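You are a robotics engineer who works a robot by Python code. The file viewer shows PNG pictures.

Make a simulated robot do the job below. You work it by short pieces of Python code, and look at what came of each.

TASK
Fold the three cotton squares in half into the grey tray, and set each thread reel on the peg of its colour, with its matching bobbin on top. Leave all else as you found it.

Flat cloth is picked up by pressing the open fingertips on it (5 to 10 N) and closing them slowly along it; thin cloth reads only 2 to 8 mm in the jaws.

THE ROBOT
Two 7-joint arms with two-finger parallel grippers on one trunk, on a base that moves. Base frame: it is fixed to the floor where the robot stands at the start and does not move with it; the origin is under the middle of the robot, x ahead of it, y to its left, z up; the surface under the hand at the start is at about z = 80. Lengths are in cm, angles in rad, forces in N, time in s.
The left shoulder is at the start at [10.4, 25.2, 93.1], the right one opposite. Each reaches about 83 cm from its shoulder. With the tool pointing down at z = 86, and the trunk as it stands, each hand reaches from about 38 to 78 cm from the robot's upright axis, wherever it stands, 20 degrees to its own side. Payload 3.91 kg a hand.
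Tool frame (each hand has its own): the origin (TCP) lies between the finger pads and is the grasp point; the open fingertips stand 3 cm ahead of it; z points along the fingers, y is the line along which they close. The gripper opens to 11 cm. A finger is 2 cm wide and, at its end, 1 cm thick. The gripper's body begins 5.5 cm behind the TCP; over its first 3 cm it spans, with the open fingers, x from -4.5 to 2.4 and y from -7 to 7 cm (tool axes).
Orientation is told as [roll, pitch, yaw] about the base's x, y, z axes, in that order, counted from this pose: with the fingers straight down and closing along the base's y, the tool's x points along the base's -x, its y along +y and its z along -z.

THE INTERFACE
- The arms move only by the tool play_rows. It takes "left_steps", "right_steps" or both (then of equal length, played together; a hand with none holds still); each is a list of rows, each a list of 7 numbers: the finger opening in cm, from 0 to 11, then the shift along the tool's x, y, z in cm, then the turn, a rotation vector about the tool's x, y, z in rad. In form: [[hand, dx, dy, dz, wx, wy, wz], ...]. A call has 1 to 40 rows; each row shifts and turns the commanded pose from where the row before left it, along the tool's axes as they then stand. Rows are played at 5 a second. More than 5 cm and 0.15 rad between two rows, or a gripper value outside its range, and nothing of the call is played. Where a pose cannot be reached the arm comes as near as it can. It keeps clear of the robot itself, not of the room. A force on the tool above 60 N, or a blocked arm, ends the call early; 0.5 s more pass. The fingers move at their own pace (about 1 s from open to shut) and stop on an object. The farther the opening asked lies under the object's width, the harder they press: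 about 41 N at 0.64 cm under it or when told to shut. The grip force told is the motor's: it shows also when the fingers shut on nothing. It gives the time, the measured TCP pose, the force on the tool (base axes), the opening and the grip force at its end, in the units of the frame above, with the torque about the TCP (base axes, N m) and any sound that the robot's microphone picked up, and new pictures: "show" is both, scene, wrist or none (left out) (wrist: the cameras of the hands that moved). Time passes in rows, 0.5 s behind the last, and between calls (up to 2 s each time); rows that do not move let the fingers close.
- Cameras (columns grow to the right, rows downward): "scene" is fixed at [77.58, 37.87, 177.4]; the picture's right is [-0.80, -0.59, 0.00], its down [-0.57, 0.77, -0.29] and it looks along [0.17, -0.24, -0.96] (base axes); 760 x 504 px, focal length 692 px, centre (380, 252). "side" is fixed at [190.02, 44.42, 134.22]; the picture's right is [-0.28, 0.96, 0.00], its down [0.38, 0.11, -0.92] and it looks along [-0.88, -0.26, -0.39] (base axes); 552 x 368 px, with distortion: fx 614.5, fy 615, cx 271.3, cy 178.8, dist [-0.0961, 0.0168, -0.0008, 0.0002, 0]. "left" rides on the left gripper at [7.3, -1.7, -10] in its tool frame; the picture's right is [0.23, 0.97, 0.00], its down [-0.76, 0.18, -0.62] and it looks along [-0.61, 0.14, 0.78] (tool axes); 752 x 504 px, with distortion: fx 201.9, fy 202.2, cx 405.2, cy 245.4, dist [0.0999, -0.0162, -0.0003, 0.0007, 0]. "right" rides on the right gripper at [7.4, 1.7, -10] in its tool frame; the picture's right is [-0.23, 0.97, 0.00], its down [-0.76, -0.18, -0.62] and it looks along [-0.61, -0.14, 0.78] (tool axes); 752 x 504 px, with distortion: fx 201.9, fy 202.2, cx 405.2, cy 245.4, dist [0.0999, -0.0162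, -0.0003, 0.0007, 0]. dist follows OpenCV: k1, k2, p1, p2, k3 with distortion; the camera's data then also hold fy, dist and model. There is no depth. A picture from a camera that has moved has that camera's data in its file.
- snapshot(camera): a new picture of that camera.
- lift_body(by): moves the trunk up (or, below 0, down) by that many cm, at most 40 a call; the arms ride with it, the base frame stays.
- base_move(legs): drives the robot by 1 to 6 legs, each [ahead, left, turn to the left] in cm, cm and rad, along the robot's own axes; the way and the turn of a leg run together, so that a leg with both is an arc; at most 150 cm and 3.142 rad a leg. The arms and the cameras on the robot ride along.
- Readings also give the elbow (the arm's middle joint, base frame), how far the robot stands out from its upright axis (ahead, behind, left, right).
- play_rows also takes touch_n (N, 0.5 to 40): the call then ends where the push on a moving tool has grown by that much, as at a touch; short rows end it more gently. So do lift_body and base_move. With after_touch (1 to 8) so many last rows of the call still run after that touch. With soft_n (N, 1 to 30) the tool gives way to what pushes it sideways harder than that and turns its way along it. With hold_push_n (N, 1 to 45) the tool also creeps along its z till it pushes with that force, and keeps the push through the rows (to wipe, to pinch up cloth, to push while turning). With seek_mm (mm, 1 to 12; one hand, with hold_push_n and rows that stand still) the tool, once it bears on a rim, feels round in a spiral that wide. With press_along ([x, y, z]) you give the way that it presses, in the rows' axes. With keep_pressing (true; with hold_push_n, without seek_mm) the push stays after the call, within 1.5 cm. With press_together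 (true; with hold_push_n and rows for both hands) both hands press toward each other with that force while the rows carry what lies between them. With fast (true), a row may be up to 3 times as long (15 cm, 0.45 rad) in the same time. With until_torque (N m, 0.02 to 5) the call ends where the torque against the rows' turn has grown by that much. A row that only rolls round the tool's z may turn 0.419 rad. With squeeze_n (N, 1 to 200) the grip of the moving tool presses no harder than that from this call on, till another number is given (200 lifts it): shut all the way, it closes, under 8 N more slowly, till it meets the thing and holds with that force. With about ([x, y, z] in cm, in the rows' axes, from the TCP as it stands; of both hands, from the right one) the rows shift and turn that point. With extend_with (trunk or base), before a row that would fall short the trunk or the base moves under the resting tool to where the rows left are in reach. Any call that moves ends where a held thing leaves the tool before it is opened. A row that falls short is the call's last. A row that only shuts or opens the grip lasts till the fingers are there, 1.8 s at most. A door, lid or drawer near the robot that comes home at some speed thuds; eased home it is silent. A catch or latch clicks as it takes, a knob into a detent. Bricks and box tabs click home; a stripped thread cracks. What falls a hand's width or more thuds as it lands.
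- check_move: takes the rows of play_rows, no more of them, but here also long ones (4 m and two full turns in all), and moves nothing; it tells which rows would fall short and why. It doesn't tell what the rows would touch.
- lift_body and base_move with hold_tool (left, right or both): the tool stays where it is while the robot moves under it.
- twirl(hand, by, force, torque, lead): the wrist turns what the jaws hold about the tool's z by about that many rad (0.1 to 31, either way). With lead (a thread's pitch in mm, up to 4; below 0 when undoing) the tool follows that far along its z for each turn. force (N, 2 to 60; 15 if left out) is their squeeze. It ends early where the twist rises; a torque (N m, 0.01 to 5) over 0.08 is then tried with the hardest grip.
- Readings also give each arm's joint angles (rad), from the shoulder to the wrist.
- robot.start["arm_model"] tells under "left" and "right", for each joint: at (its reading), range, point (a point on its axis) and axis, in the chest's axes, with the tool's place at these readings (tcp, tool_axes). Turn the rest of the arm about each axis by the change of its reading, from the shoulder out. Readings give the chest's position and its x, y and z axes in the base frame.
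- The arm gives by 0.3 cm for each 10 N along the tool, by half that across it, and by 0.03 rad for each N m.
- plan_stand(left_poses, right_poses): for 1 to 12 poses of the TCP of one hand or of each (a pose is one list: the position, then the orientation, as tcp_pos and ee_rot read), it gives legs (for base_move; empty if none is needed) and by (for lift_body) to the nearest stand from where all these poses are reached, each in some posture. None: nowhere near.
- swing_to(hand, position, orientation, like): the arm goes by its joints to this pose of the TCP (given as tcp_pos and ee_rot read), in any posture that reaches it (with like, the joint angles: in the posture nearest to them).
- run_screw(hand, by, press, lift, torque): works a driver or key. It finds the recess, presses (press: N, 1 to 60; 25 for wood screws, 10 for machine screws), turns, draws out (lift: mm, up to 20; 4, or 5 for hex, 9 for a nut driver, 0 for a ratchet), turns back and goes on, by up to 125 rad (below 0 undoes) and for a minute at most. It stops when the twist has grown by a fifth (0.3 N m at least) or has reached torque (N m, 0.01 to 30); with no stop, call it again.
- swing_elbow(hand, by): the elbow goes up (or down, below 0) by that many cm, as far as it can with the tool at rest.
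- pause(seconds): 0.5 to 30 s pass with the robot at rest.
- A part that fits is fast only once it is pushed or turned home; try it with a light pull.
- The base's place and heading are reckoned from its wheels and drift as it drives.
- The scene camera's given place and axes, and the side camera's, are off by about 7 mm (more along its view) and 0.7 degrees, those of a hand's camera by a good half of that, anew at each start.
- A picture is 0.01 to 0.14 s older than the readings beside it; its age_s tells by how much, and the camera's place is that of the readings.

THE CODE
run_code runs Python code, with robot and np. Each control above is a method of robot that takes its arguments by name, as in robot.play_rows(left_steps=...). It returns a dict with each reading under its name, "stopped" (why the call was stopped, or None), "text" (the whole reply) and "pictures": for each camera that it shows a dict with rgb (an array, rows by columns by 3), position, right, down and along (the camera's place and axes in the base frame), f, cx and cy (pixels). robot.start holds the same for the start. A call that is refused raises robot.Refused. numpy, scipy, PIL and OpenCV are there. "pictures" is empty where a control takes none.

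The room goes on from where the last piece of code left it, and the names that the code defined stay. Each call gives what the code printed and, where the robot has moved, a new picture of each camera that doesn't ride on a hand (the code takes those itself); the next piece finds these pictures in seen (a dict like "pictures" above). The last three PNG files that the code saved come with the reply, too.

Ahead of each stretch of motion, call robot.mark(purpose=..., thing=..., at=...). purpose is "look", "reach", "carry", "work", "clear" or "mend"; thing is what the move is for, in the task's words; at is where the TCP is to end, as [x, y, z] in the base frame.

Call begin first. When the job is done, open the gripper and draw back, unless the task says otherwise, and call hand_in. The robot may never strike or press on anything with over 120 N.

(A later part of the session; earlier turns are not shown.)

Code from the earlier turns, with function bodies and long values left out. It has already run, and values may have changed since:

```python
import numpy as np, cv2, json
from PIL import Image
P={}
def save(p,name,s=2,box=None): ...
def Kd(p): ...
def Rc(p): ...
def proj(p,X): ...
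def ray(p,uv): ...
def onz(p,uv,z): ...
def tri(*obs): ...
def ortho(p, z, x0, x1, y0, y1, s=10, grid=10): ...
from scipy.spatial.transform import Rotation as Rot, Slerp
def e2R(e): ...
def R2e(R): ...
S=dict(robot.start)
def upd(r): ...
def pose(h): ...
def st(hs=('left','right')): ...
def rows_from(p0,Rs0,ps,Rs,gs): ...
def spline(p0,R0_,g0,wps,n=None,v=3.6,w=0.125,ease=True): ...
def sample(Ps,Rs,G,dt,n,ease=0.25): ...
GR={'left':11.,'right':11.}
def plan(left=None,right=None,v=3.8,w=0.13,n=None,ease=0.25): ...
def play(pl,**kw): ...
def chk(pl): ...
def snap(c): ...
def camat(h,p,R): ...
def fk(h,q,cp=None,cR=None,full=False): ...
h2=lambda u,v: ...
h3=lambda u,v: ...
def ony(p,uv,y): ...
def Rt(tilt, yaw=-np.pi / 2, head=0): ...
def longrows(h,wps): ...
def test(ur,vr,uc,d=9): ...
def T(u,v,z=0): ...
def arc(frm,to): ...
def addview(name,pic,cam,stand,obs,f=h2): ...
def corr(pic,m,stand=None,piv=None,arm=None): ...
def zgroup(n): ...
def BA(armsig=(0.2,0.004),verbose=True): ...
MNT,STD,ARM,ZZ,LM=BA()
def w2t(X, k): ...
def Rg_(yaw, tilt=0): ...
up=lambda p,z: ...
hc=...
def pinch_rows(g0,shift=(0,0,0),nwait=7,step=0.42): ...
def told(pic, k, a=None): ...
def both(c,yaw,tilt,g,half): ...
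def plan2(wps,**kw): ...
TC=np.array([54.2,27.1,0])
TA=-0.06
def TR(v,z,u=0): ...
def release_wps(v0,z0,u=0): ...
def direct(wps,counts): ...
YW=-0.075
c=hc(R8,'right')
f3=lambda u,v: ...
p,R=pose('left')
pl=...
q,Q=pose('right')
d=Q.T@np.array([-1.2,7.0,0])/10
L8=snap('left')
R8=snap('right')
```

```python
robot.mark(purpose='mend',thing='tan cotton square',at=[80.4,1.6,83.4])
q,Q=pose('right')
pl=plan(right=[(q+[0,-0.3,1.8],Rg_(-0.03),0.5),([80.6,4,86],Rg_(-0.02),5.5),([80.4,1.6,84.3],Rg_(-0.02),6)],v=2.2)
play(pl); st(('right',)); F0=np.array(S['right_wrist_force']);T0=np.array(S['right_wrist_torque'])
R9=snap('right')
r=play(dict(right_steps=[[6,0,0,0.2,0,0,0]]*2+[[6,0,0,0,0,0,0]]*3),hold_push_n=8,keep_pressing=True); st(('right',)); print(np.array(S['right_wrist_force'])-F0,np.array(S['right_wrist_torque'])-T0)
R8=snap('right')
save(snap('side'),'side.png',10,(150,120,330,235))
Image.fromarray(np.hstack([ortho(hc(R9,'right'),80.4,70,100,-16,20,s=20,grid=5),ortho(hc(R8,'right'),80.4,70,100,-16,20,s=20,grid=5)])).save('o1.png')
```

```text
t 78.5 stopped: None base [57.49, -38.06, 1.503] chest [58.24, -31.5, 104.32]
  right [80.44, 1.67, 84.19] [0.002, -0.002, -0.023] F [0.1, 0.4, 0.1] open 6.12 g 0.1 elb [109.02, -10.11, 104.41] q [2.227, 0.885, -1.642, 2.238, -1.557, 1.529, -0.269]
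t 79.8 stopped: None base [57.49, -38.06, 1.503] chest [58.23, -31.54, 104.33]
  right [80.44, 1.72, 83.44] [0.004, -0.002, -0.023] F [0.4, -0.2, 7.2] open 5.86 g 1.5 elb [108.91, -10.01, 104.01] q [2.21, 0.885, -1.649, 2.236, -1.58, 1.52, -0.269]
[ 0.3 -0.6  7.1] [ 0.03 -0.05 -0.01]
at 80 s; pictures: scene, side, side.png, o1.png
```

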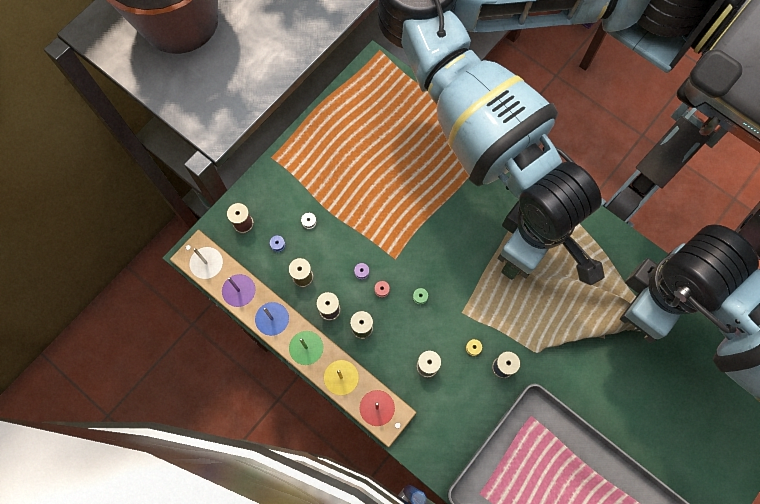

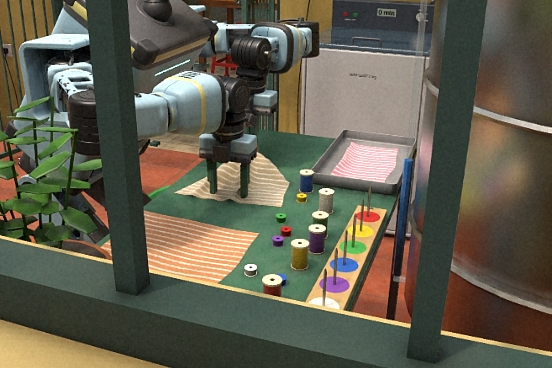

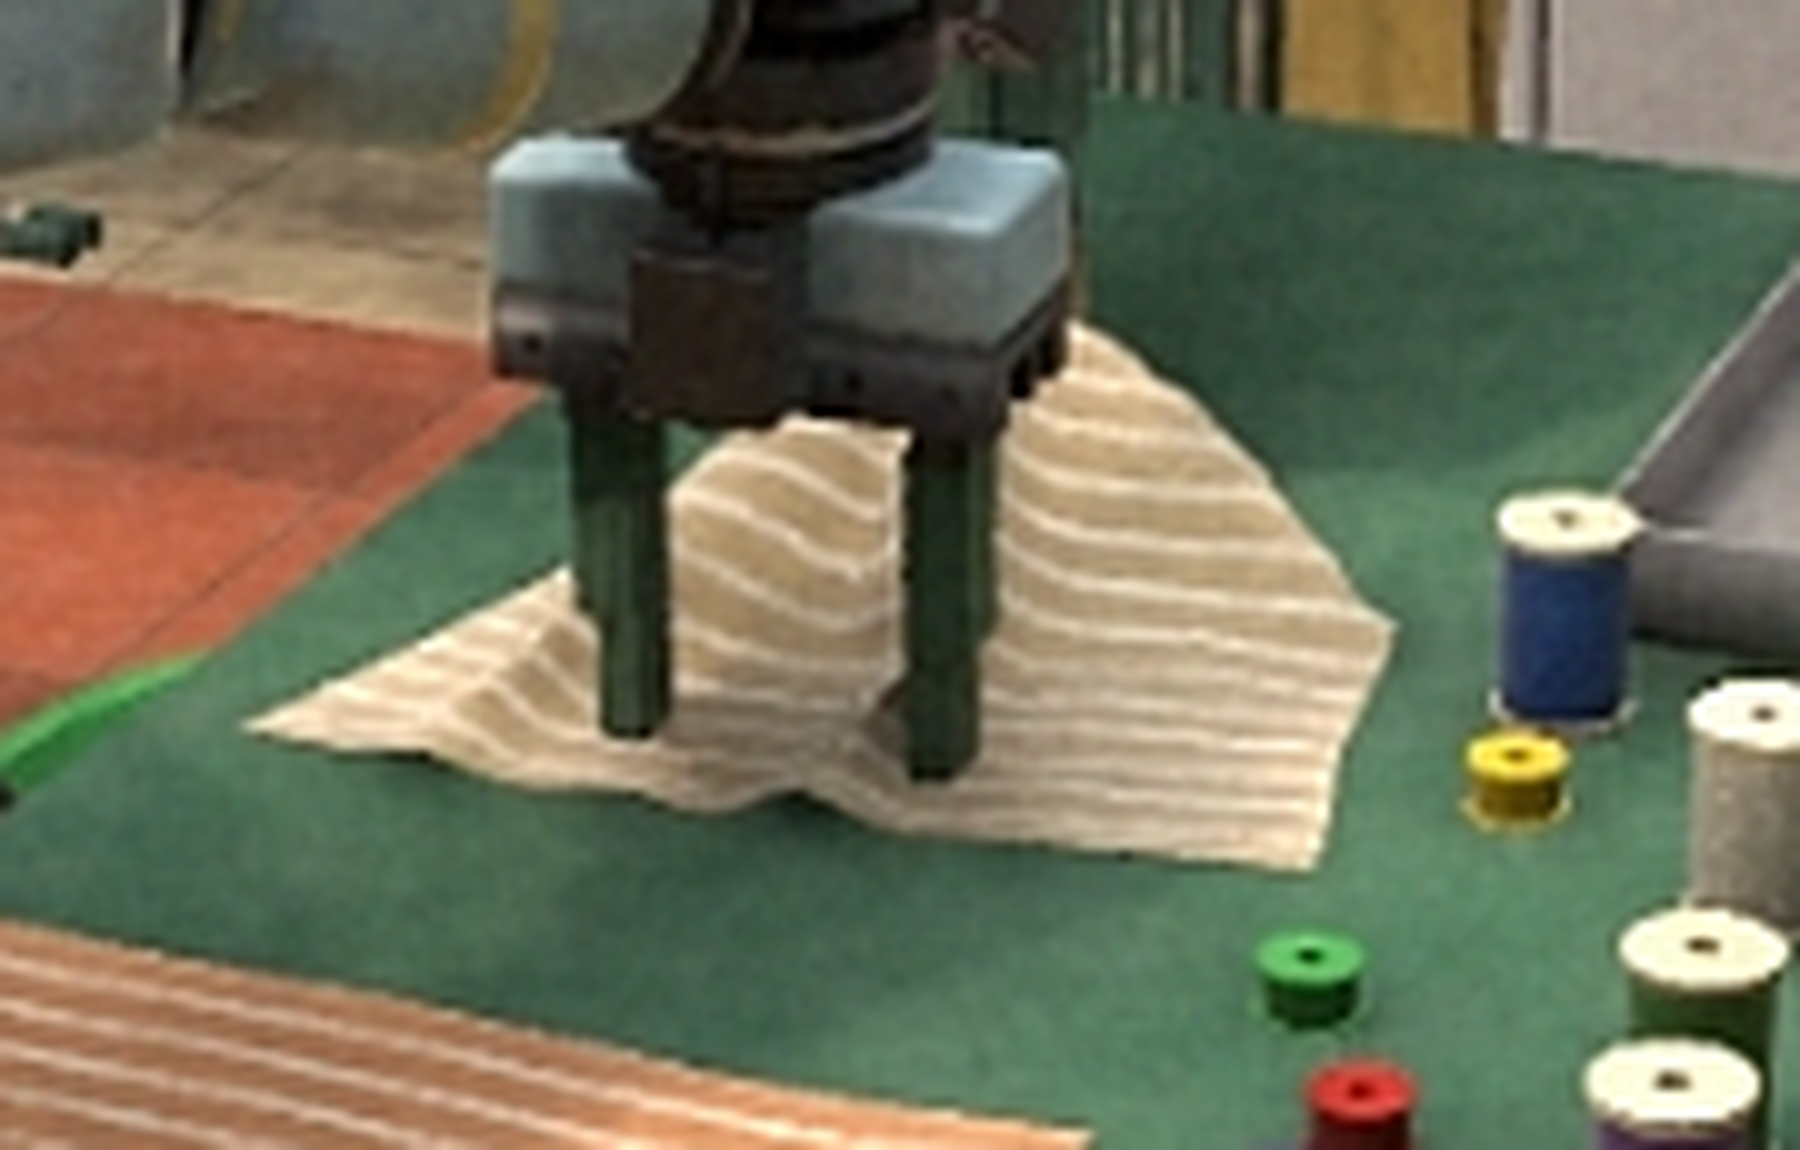

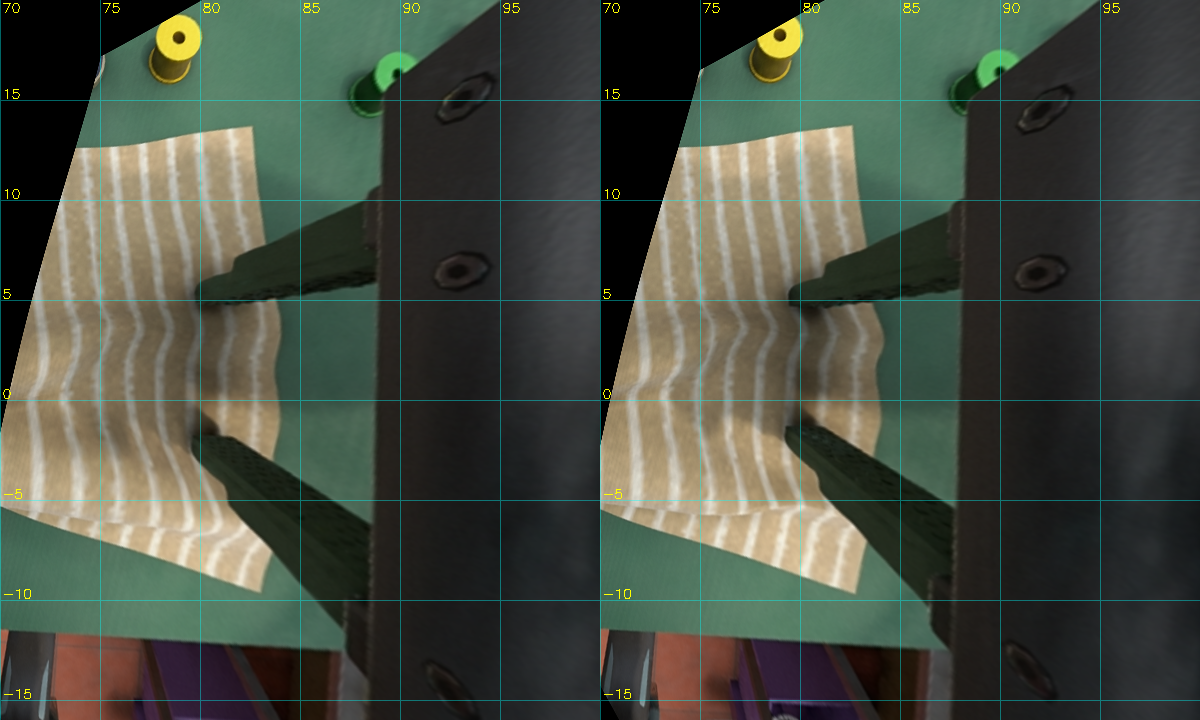

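```python
robot.mark(purpose='work',thing='tan cotton square',at=[80.4,1.7,83.4])
rows=[[float(g),0,0,0,0,0,0] for g in list(np.arange(5.6,0.5,-0.35))+[0,0,0,0]]
r=play(dict(right_steps=rows),hold_push_n=8); st()
R8=snap('right')
save(R8,'right.png',3,(200,0,650,330));save(snap('side'),'side.png',10,(150,120,330,235))
Image.fromarray(ortho(hc(R8,'right'),80.4,70,100,-16,20,s=20,grid=5)).save('o1.png')
```

```text
t 87.2 stopped: None base [57.49, -38.06, 1.503] chest [58.22, -31.53, 104.33]
  left [63.14, 1.72, 88.06] [-0.005, 0.002, -0.07] F [0.4, 0.1, 0.1] open 0.18 g 41.4 elb [32.59, 5.29, 105.0] q [2.211, 0.18, -1.501, 1.885, 1.646, -1.632, 0.141]
  right [80.4, 1.76, 83.44] [0.003, 0.0, -0.019] F [-0.1, 1.1, 9.7] open 0.22 g 32.0 elb [109.01, -9.99, 103.9] q [2.203, 0.885, -1.642, 2.236, -1.581, 1.522, -0.272]
at 87 s; pictures: scene, side, right.png, side.png, o1.png
```

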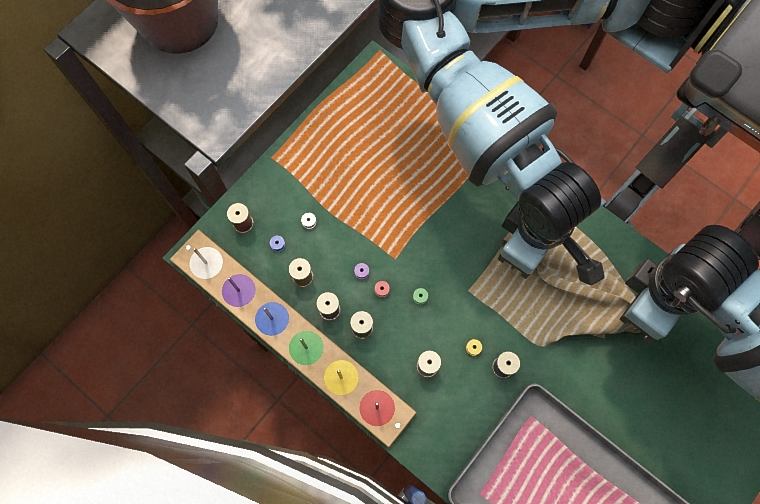

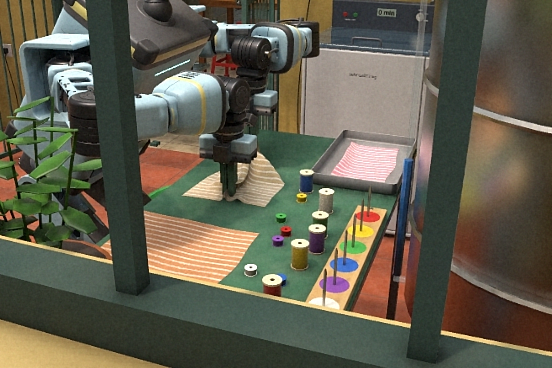

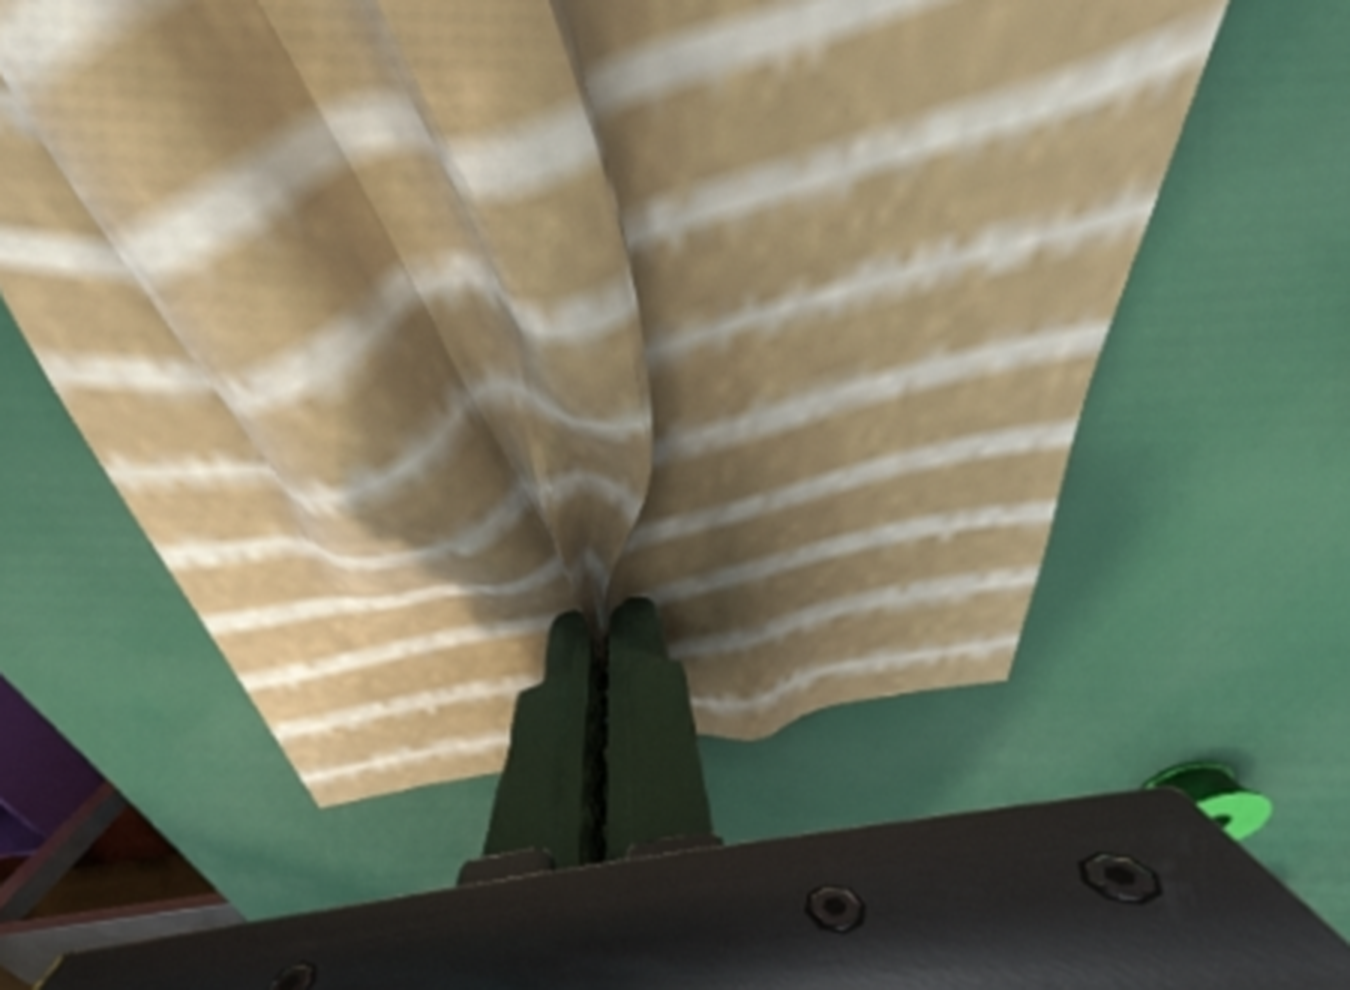

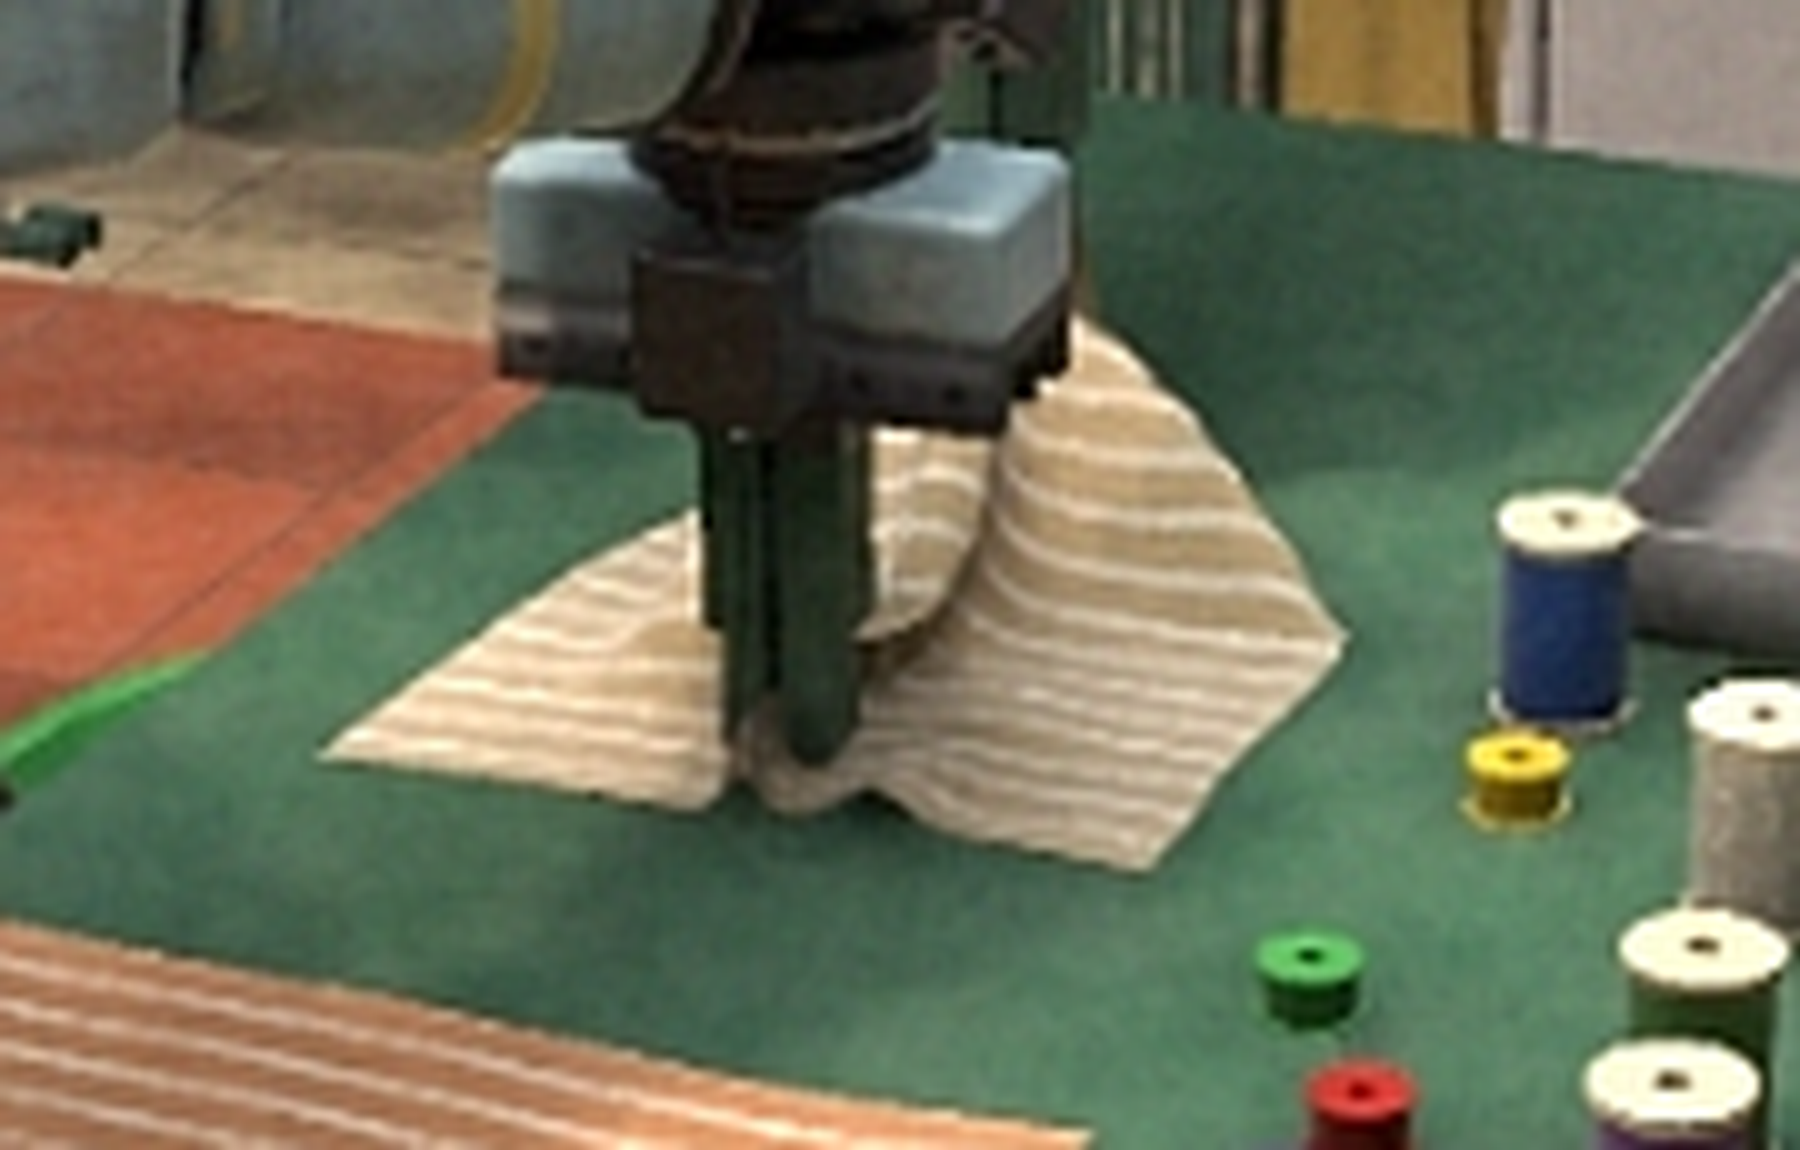

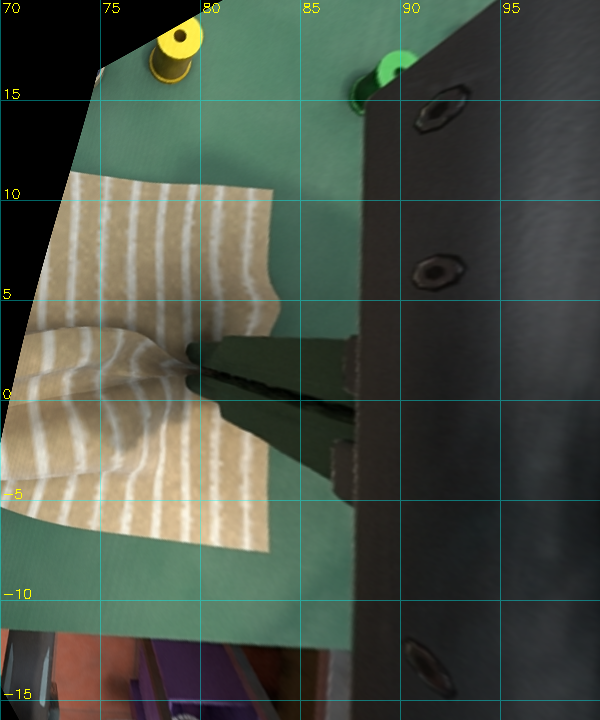

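```python
def both2(c,yaw,tilt,g,half,dz=0,dv=0):
    o=both(c,yaw,tilt,g,half); d=np.array([-np.sin(yaw)*dv,np.cos(yaw)*dv,dz])/2
    return {'left':(o['left'][0]-d,)+o['left'][1:],'right':(o['right'][0]+d,)+o['right'][1:]}
HALF=9.2
pl=plan2([both2([71.5,1.8,86],-0.04,0,0,8.95,-3),both2([69,3,93],-0.05,0,0,HALF,-1.6),both2([58,11,96.5],-0.06,0.05,0,HALF,-1.6)],v=2.0)
r=chk(pl)
if 'every row' in r['text']:
    robot.mark(purpose='carry',thing='tan cotton square',at=[67,10.5,99])
    play(pl); st()
    L5=snap('left');R5=snap('right')
    save(np.hstack([L5['rgb'][:300,200:600],R5['rgb'][:300,200:600]]),'hands.png',2.2); save(snap('side'),'side.png',8,(230,60,400,200))
```

```text
16 rows: every row is in reach
t 90.9 stopped: None base [57.48, -38.06, 1.503] chest [58.21, -31.5, 104.34]
  left [48.79, 11.4, 99.99] [0.045, 0.004, -0.056] F [0.2, -0.2, 0.2] open 0.18 g 41.4 elb [20.2, 1.62, 111.48] q [2.431, 0.557, -1.431, 1.801, 1.817, -1.778, -0.272]
  right [67.32, 10.27, 98.5] [0.047, 0.009, -0.061] F [0.2, -0.1, -0.1] open 0.22 g 31.3 elb [95.69, -1.89, 112.39] q [2.45, 0.394, -1.499, 1.721, -1.325, 1.689, -0.23]
at 92 s; pictures: scene, side, hands.png, side.png
```

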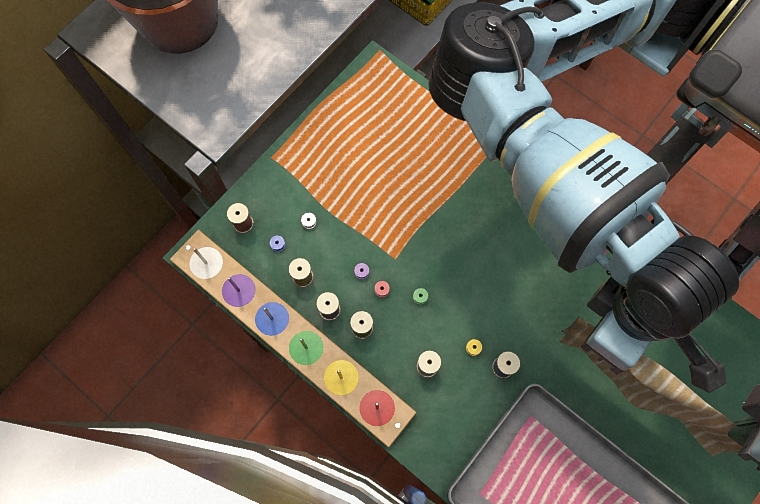

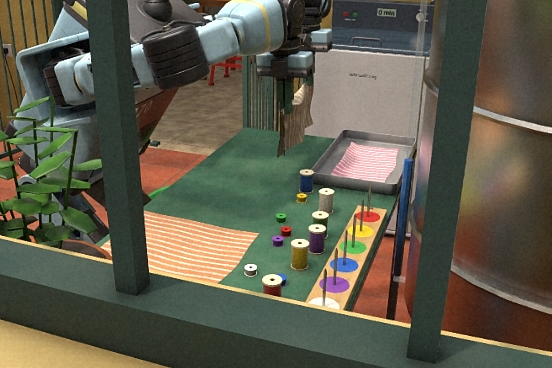

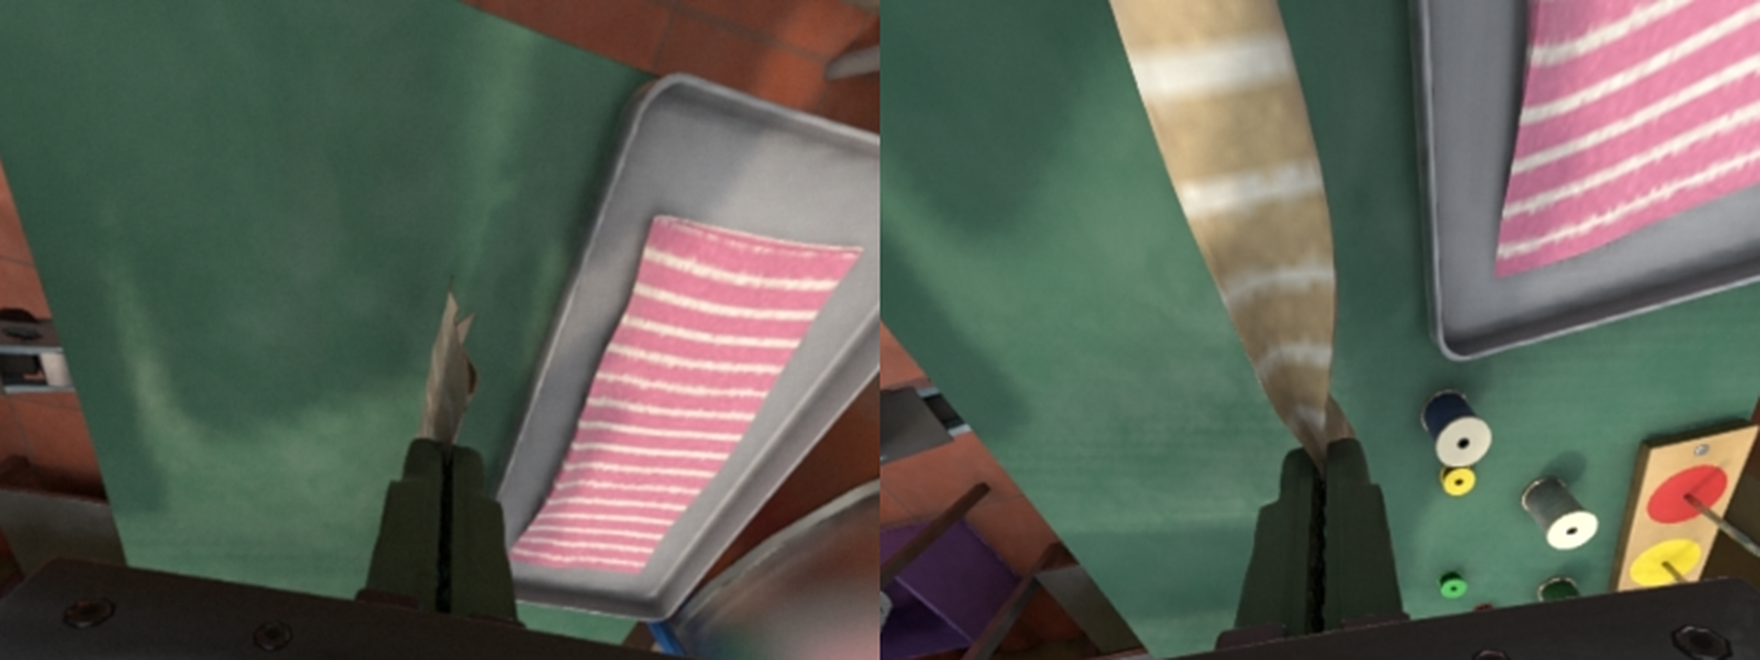

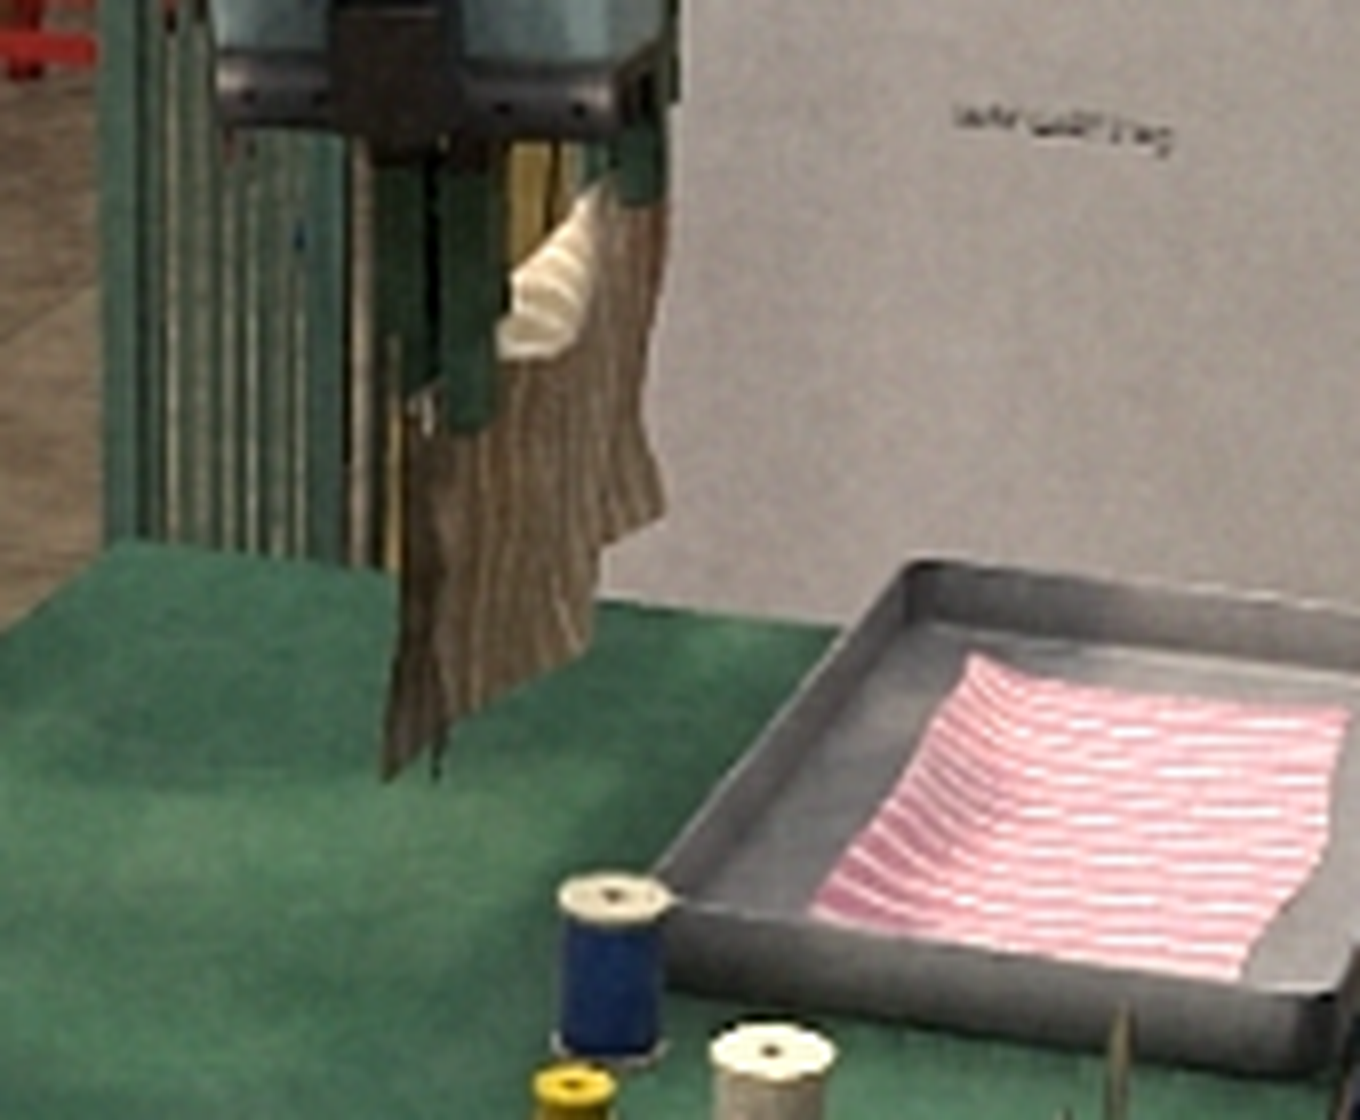

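```python
def fixed(c,k):
    """fixed camera, corrected, expressed in the told frame of stand k"""
    p=corr(P[c],MNT[c]); s=STD[k]; Z=Rot.from_euler('z',s[2]).as_matrix()
    p['position']=w2t(p['position'],k); M=Rc(p)@Z; p['right'],p['down'],p['along']=M; return p
def fixedpic(c,k):
    p=fixed(c,k); p['rgb']=snap(c)['rgb']; return p
sc=fixedpic('scene',1); sd=fixedpic('side',1)
f8=lambda u,v:(230+u/8-0.44,60+v/8-0.44); fl=lambda u,v:(200+u/2.2-0.27,v/2.2-0.27)
def tv(X): d=X-TC; return np.round([d@np.array([np.cos(TA),np.sin(TA),0]),d@np.array([-np.sin(TA),np.cos(TA),0]),X[2]],2)
X,e=tri((sd,f8(812,912)),(hc(R5,'right'),fl(1497-880,276)),(hc(L5,'left'),fl(512,553)));print(tv(X),e)
X,e=tri((sd,f8(972,652)),(hc(L5,'left'),fl(655,215)));print(tv(X),e)
X,e=tri((sd,f8(1348,710)),(hc(L5,'left'),fl(862,248)));print(tv(X),e)
print(tv(onz(hc(L5,'left'),fl(643,572),80.3)))
```

```text
[12.27 -5.94 81.32] [array([-2.3,  1.6]), array([ 2.6, -8.3]), array([0.5, 3.3])]
[-11.95  -6.35  81.33] [array([ 0.1, -0. ]), array([-0.3,  0. ])]
[-12.73   5.78  80.66] [array([ 0.1, -0. ]), array([-0.2,  0. ])]
[12.15  6.8  80.3 ]
at 93 s; pictures: none, as the robot has not moved
```

```python
pl1=plan2([both2(TR(-3,96),TA,0.2,0,HALF,-1.6),both2(TR(4,94.8),TA,0.33,0,HALF,-1.6),both2(TR(6.2,92),TA,0.4,0,HALF,-1.6)],v=2.2,ease=0.35)
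r=chk(pl1)
if 'every row' in r['text']:
    robot.mark(purpose='carry',thing='tan cotton square',at=list(both2(TR(-2.9,82.7),TA,0.6,0,HALF,0,1.4)['right'][0]))
    play(pl1); st()
    pl2=plan2([both2(TR(4.8,89.3),TA,0.45,0,HALF,-1.5,0.1),both2(TR(0.6,85.6),TA,0.55,0,HALF,-0.7,0.8),both2(TR(-2.9,82.7),TA,0.6,0,HALF,0,1.4)],v=1.2)
    r=chk(pl2)
    s1=snap('side')
    if 'every row' in r['text']:
        play(pl2); st()
    L5=snap('left');R5=snap('right')
    save(np.hstack([L5['rgb'][:320,250:620],R5['rgb'][:320,250:620]]),'hands.png',2.4); save(np.hstack([s1['rgb'][70:220,260:440],snap('side')['rgb'][70:220,260:440]]),'side.png',5)
```

```text
13 rows: every row is in reach
t 95.7 stopped: None base [57.48, -38.06, 1.503] chest [58.21, -31.5, 104.3]
  left [45.42, 32.72, 95.28] [0.405, -0.003, -0.067] F [0.4, -0.1, 0.3] open 0.18 g 41.4 elb [23.43, 3.51, 108.03] q [2.314, 0.459, -1.527, 1.255, 1.375, -1.433, -0.759]
  right [63.72, 31.59, 94.21] [0.4, -0.002, -0.059] F [0.0, 0.0, 0.0] open 0.22 g 32.0 elb [83.71, 1.19, 109.31] q [2.354, 0.026, -1.646, 0.922, -1.689, 1.379, -0.668]
15 rows: every row is in reach
t 99.3 stopped: None base [57.48, -38.06, 1.503] chest [58.21, -31.51, 104.31]
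  left [44.73, 22.32, 84.89] [0.601, -0.003, -0.059] F [0.2, 0.0, 0.4] open 0.18 g 40.6 elb [15.42, 0.18, 102.7] q [2.154, 0.723, -1.639, 1.939, 0.956, -1.323, -0.246]
  right [63.18, 22.64, 85.36] [0.602, -0.005, -0.063] F [0.3, -0.2, -0.2] open 0.22 g 31.9 elb [90.6, 0.8, 106.79] q [2.295, 0.232, -1.799, 1.623, -2.066, 1.286, -0.063]
at 99 s; pictures: scene, side, hands.png, side.png
```

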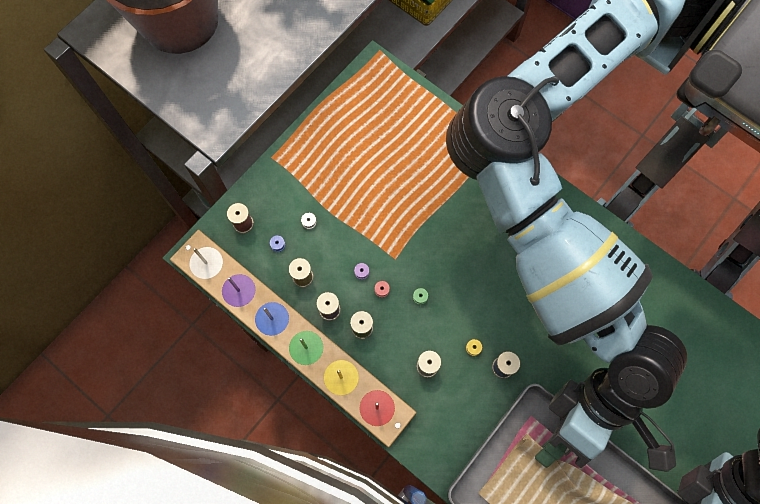

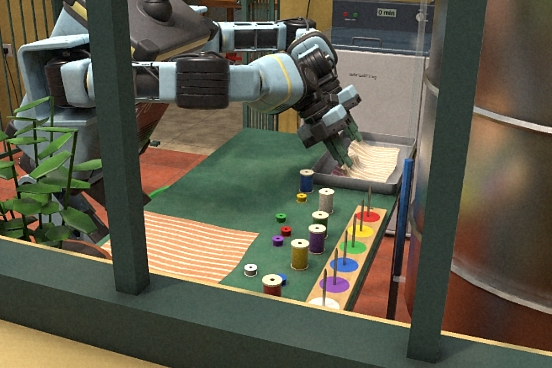

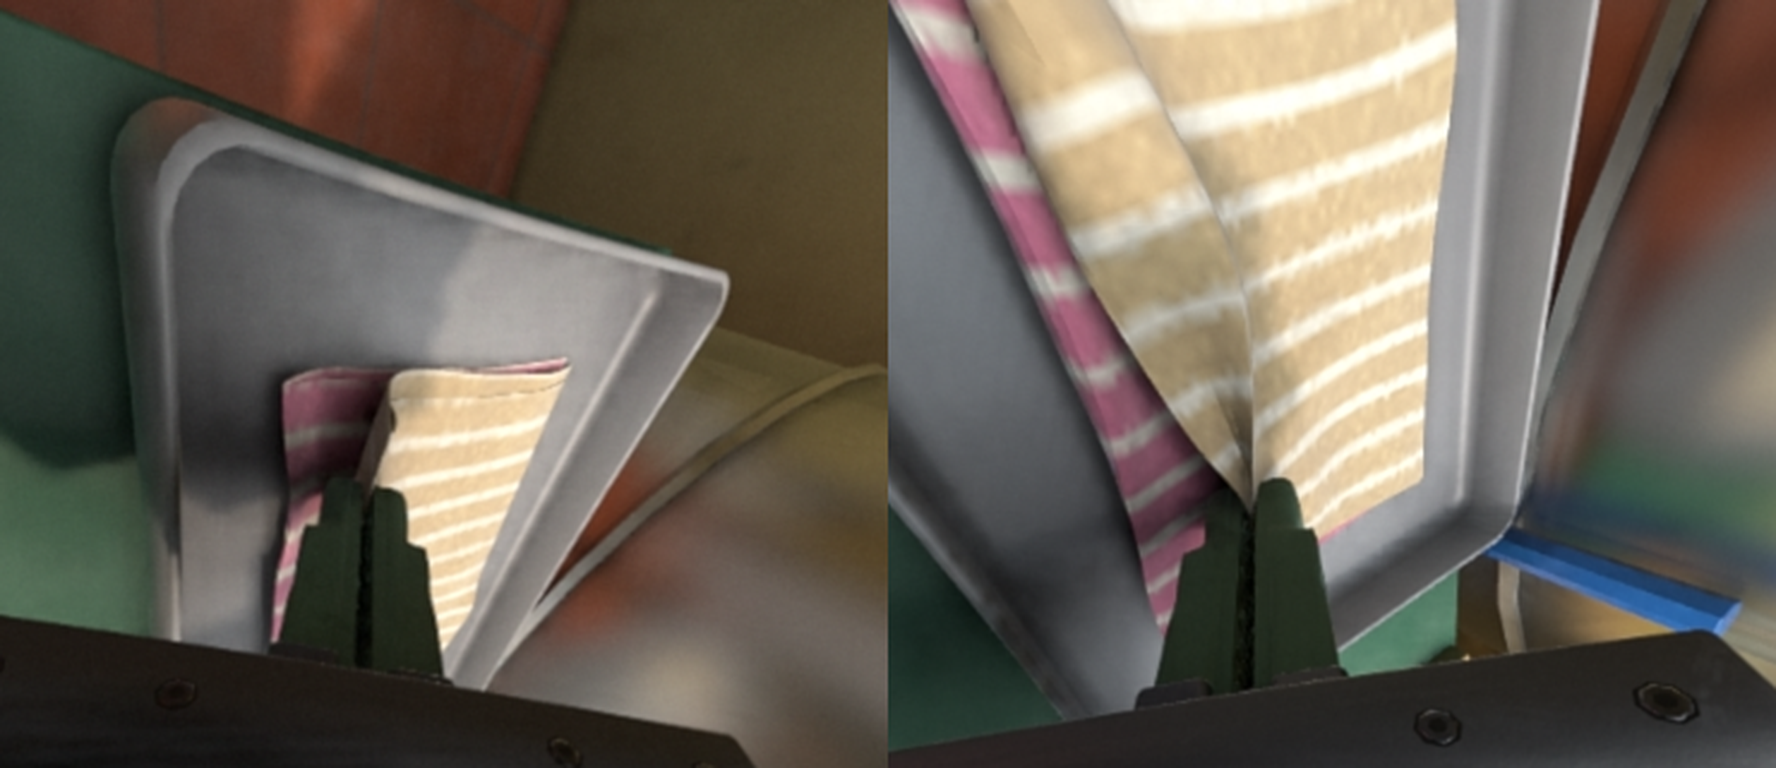

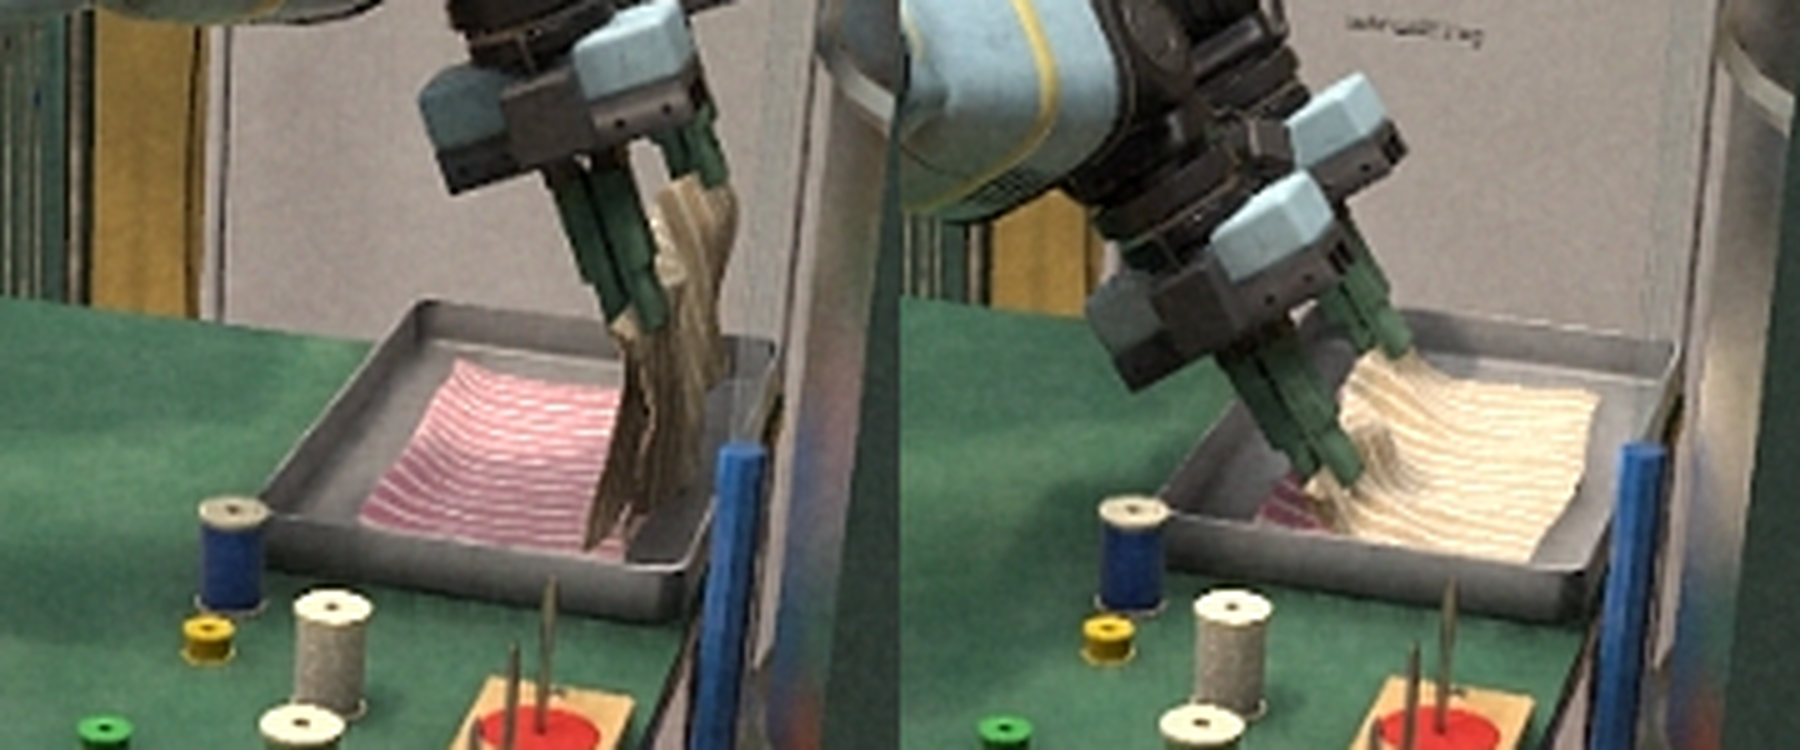

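```python
def release2(v0,z0,dv,u=0):
    return [both2(TR(v0-0.6,z0-0.1,u),TA,0.6,0,HALF,0,dv-0.4),both2(TR(v0-0.9,z0,u),TA,0.6,1.8,HALF,0,dv-0.4),both2(TR(v0-1.9,z0+0.6,u),TA,0.6,2.2,HALF,0,dv-0.4),both2(TR(v0-4.4,z0+3.6,u),TA,0.55,2.4,HALF,0,dv-0.4),both2(TR(v0-7.5,z0+8.5,u+1.5),TA,0.3,4,HALF)]
w=release2(-2.9,82.7,1.4)
pl=direct(w,[2,3,2,3,3]); r=chk(pl)
if 'every row' in r['text']:
    robot.mark(purpose='clear',thing='tan cotton square',at=list(w[-1]['right'][0]))
    play(pl); st()
    L6=snap('left');R6=snap('right')
    save(np.hstack([L6['rgb'][:320,300:640],R6['rgb'][:320,300:640]]),'hands.png',2.6); save(snap('side'),'side.png',8,(290,110,440,210))
    save(P['side'],'plant.png',5,(0,70,170,290))
```

```text
13 rows: every row is in reach
t 102.4 stopped: None base [57.49, -38.06, 1.503] chest [58.22, -31.47, 104.2]
  left [45.91, 16.34, 93.86] [0.304, -0.002, -0.058] F [0.2, 0.1, 0.2] open 4.0 g 0.1 elb [16.7, 0.61, 108.21] q [2.344, 0.679, -1.518, 1.923, 1.47, -1.583, -0.316]
  right [64.26, 15.26, 94.34] [0.297, 0.003, -0.056] F [-0.1, 0.4, -0.2] open 3.96 g 0.1 elb [92.98, -0.82, 111.7] q [2.436, 0.311, -1.616, 1.705, -1.6, 1.511, -0.188]
at 102 s; pictures: scene, side, hands.png, side.png, plant.png
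```

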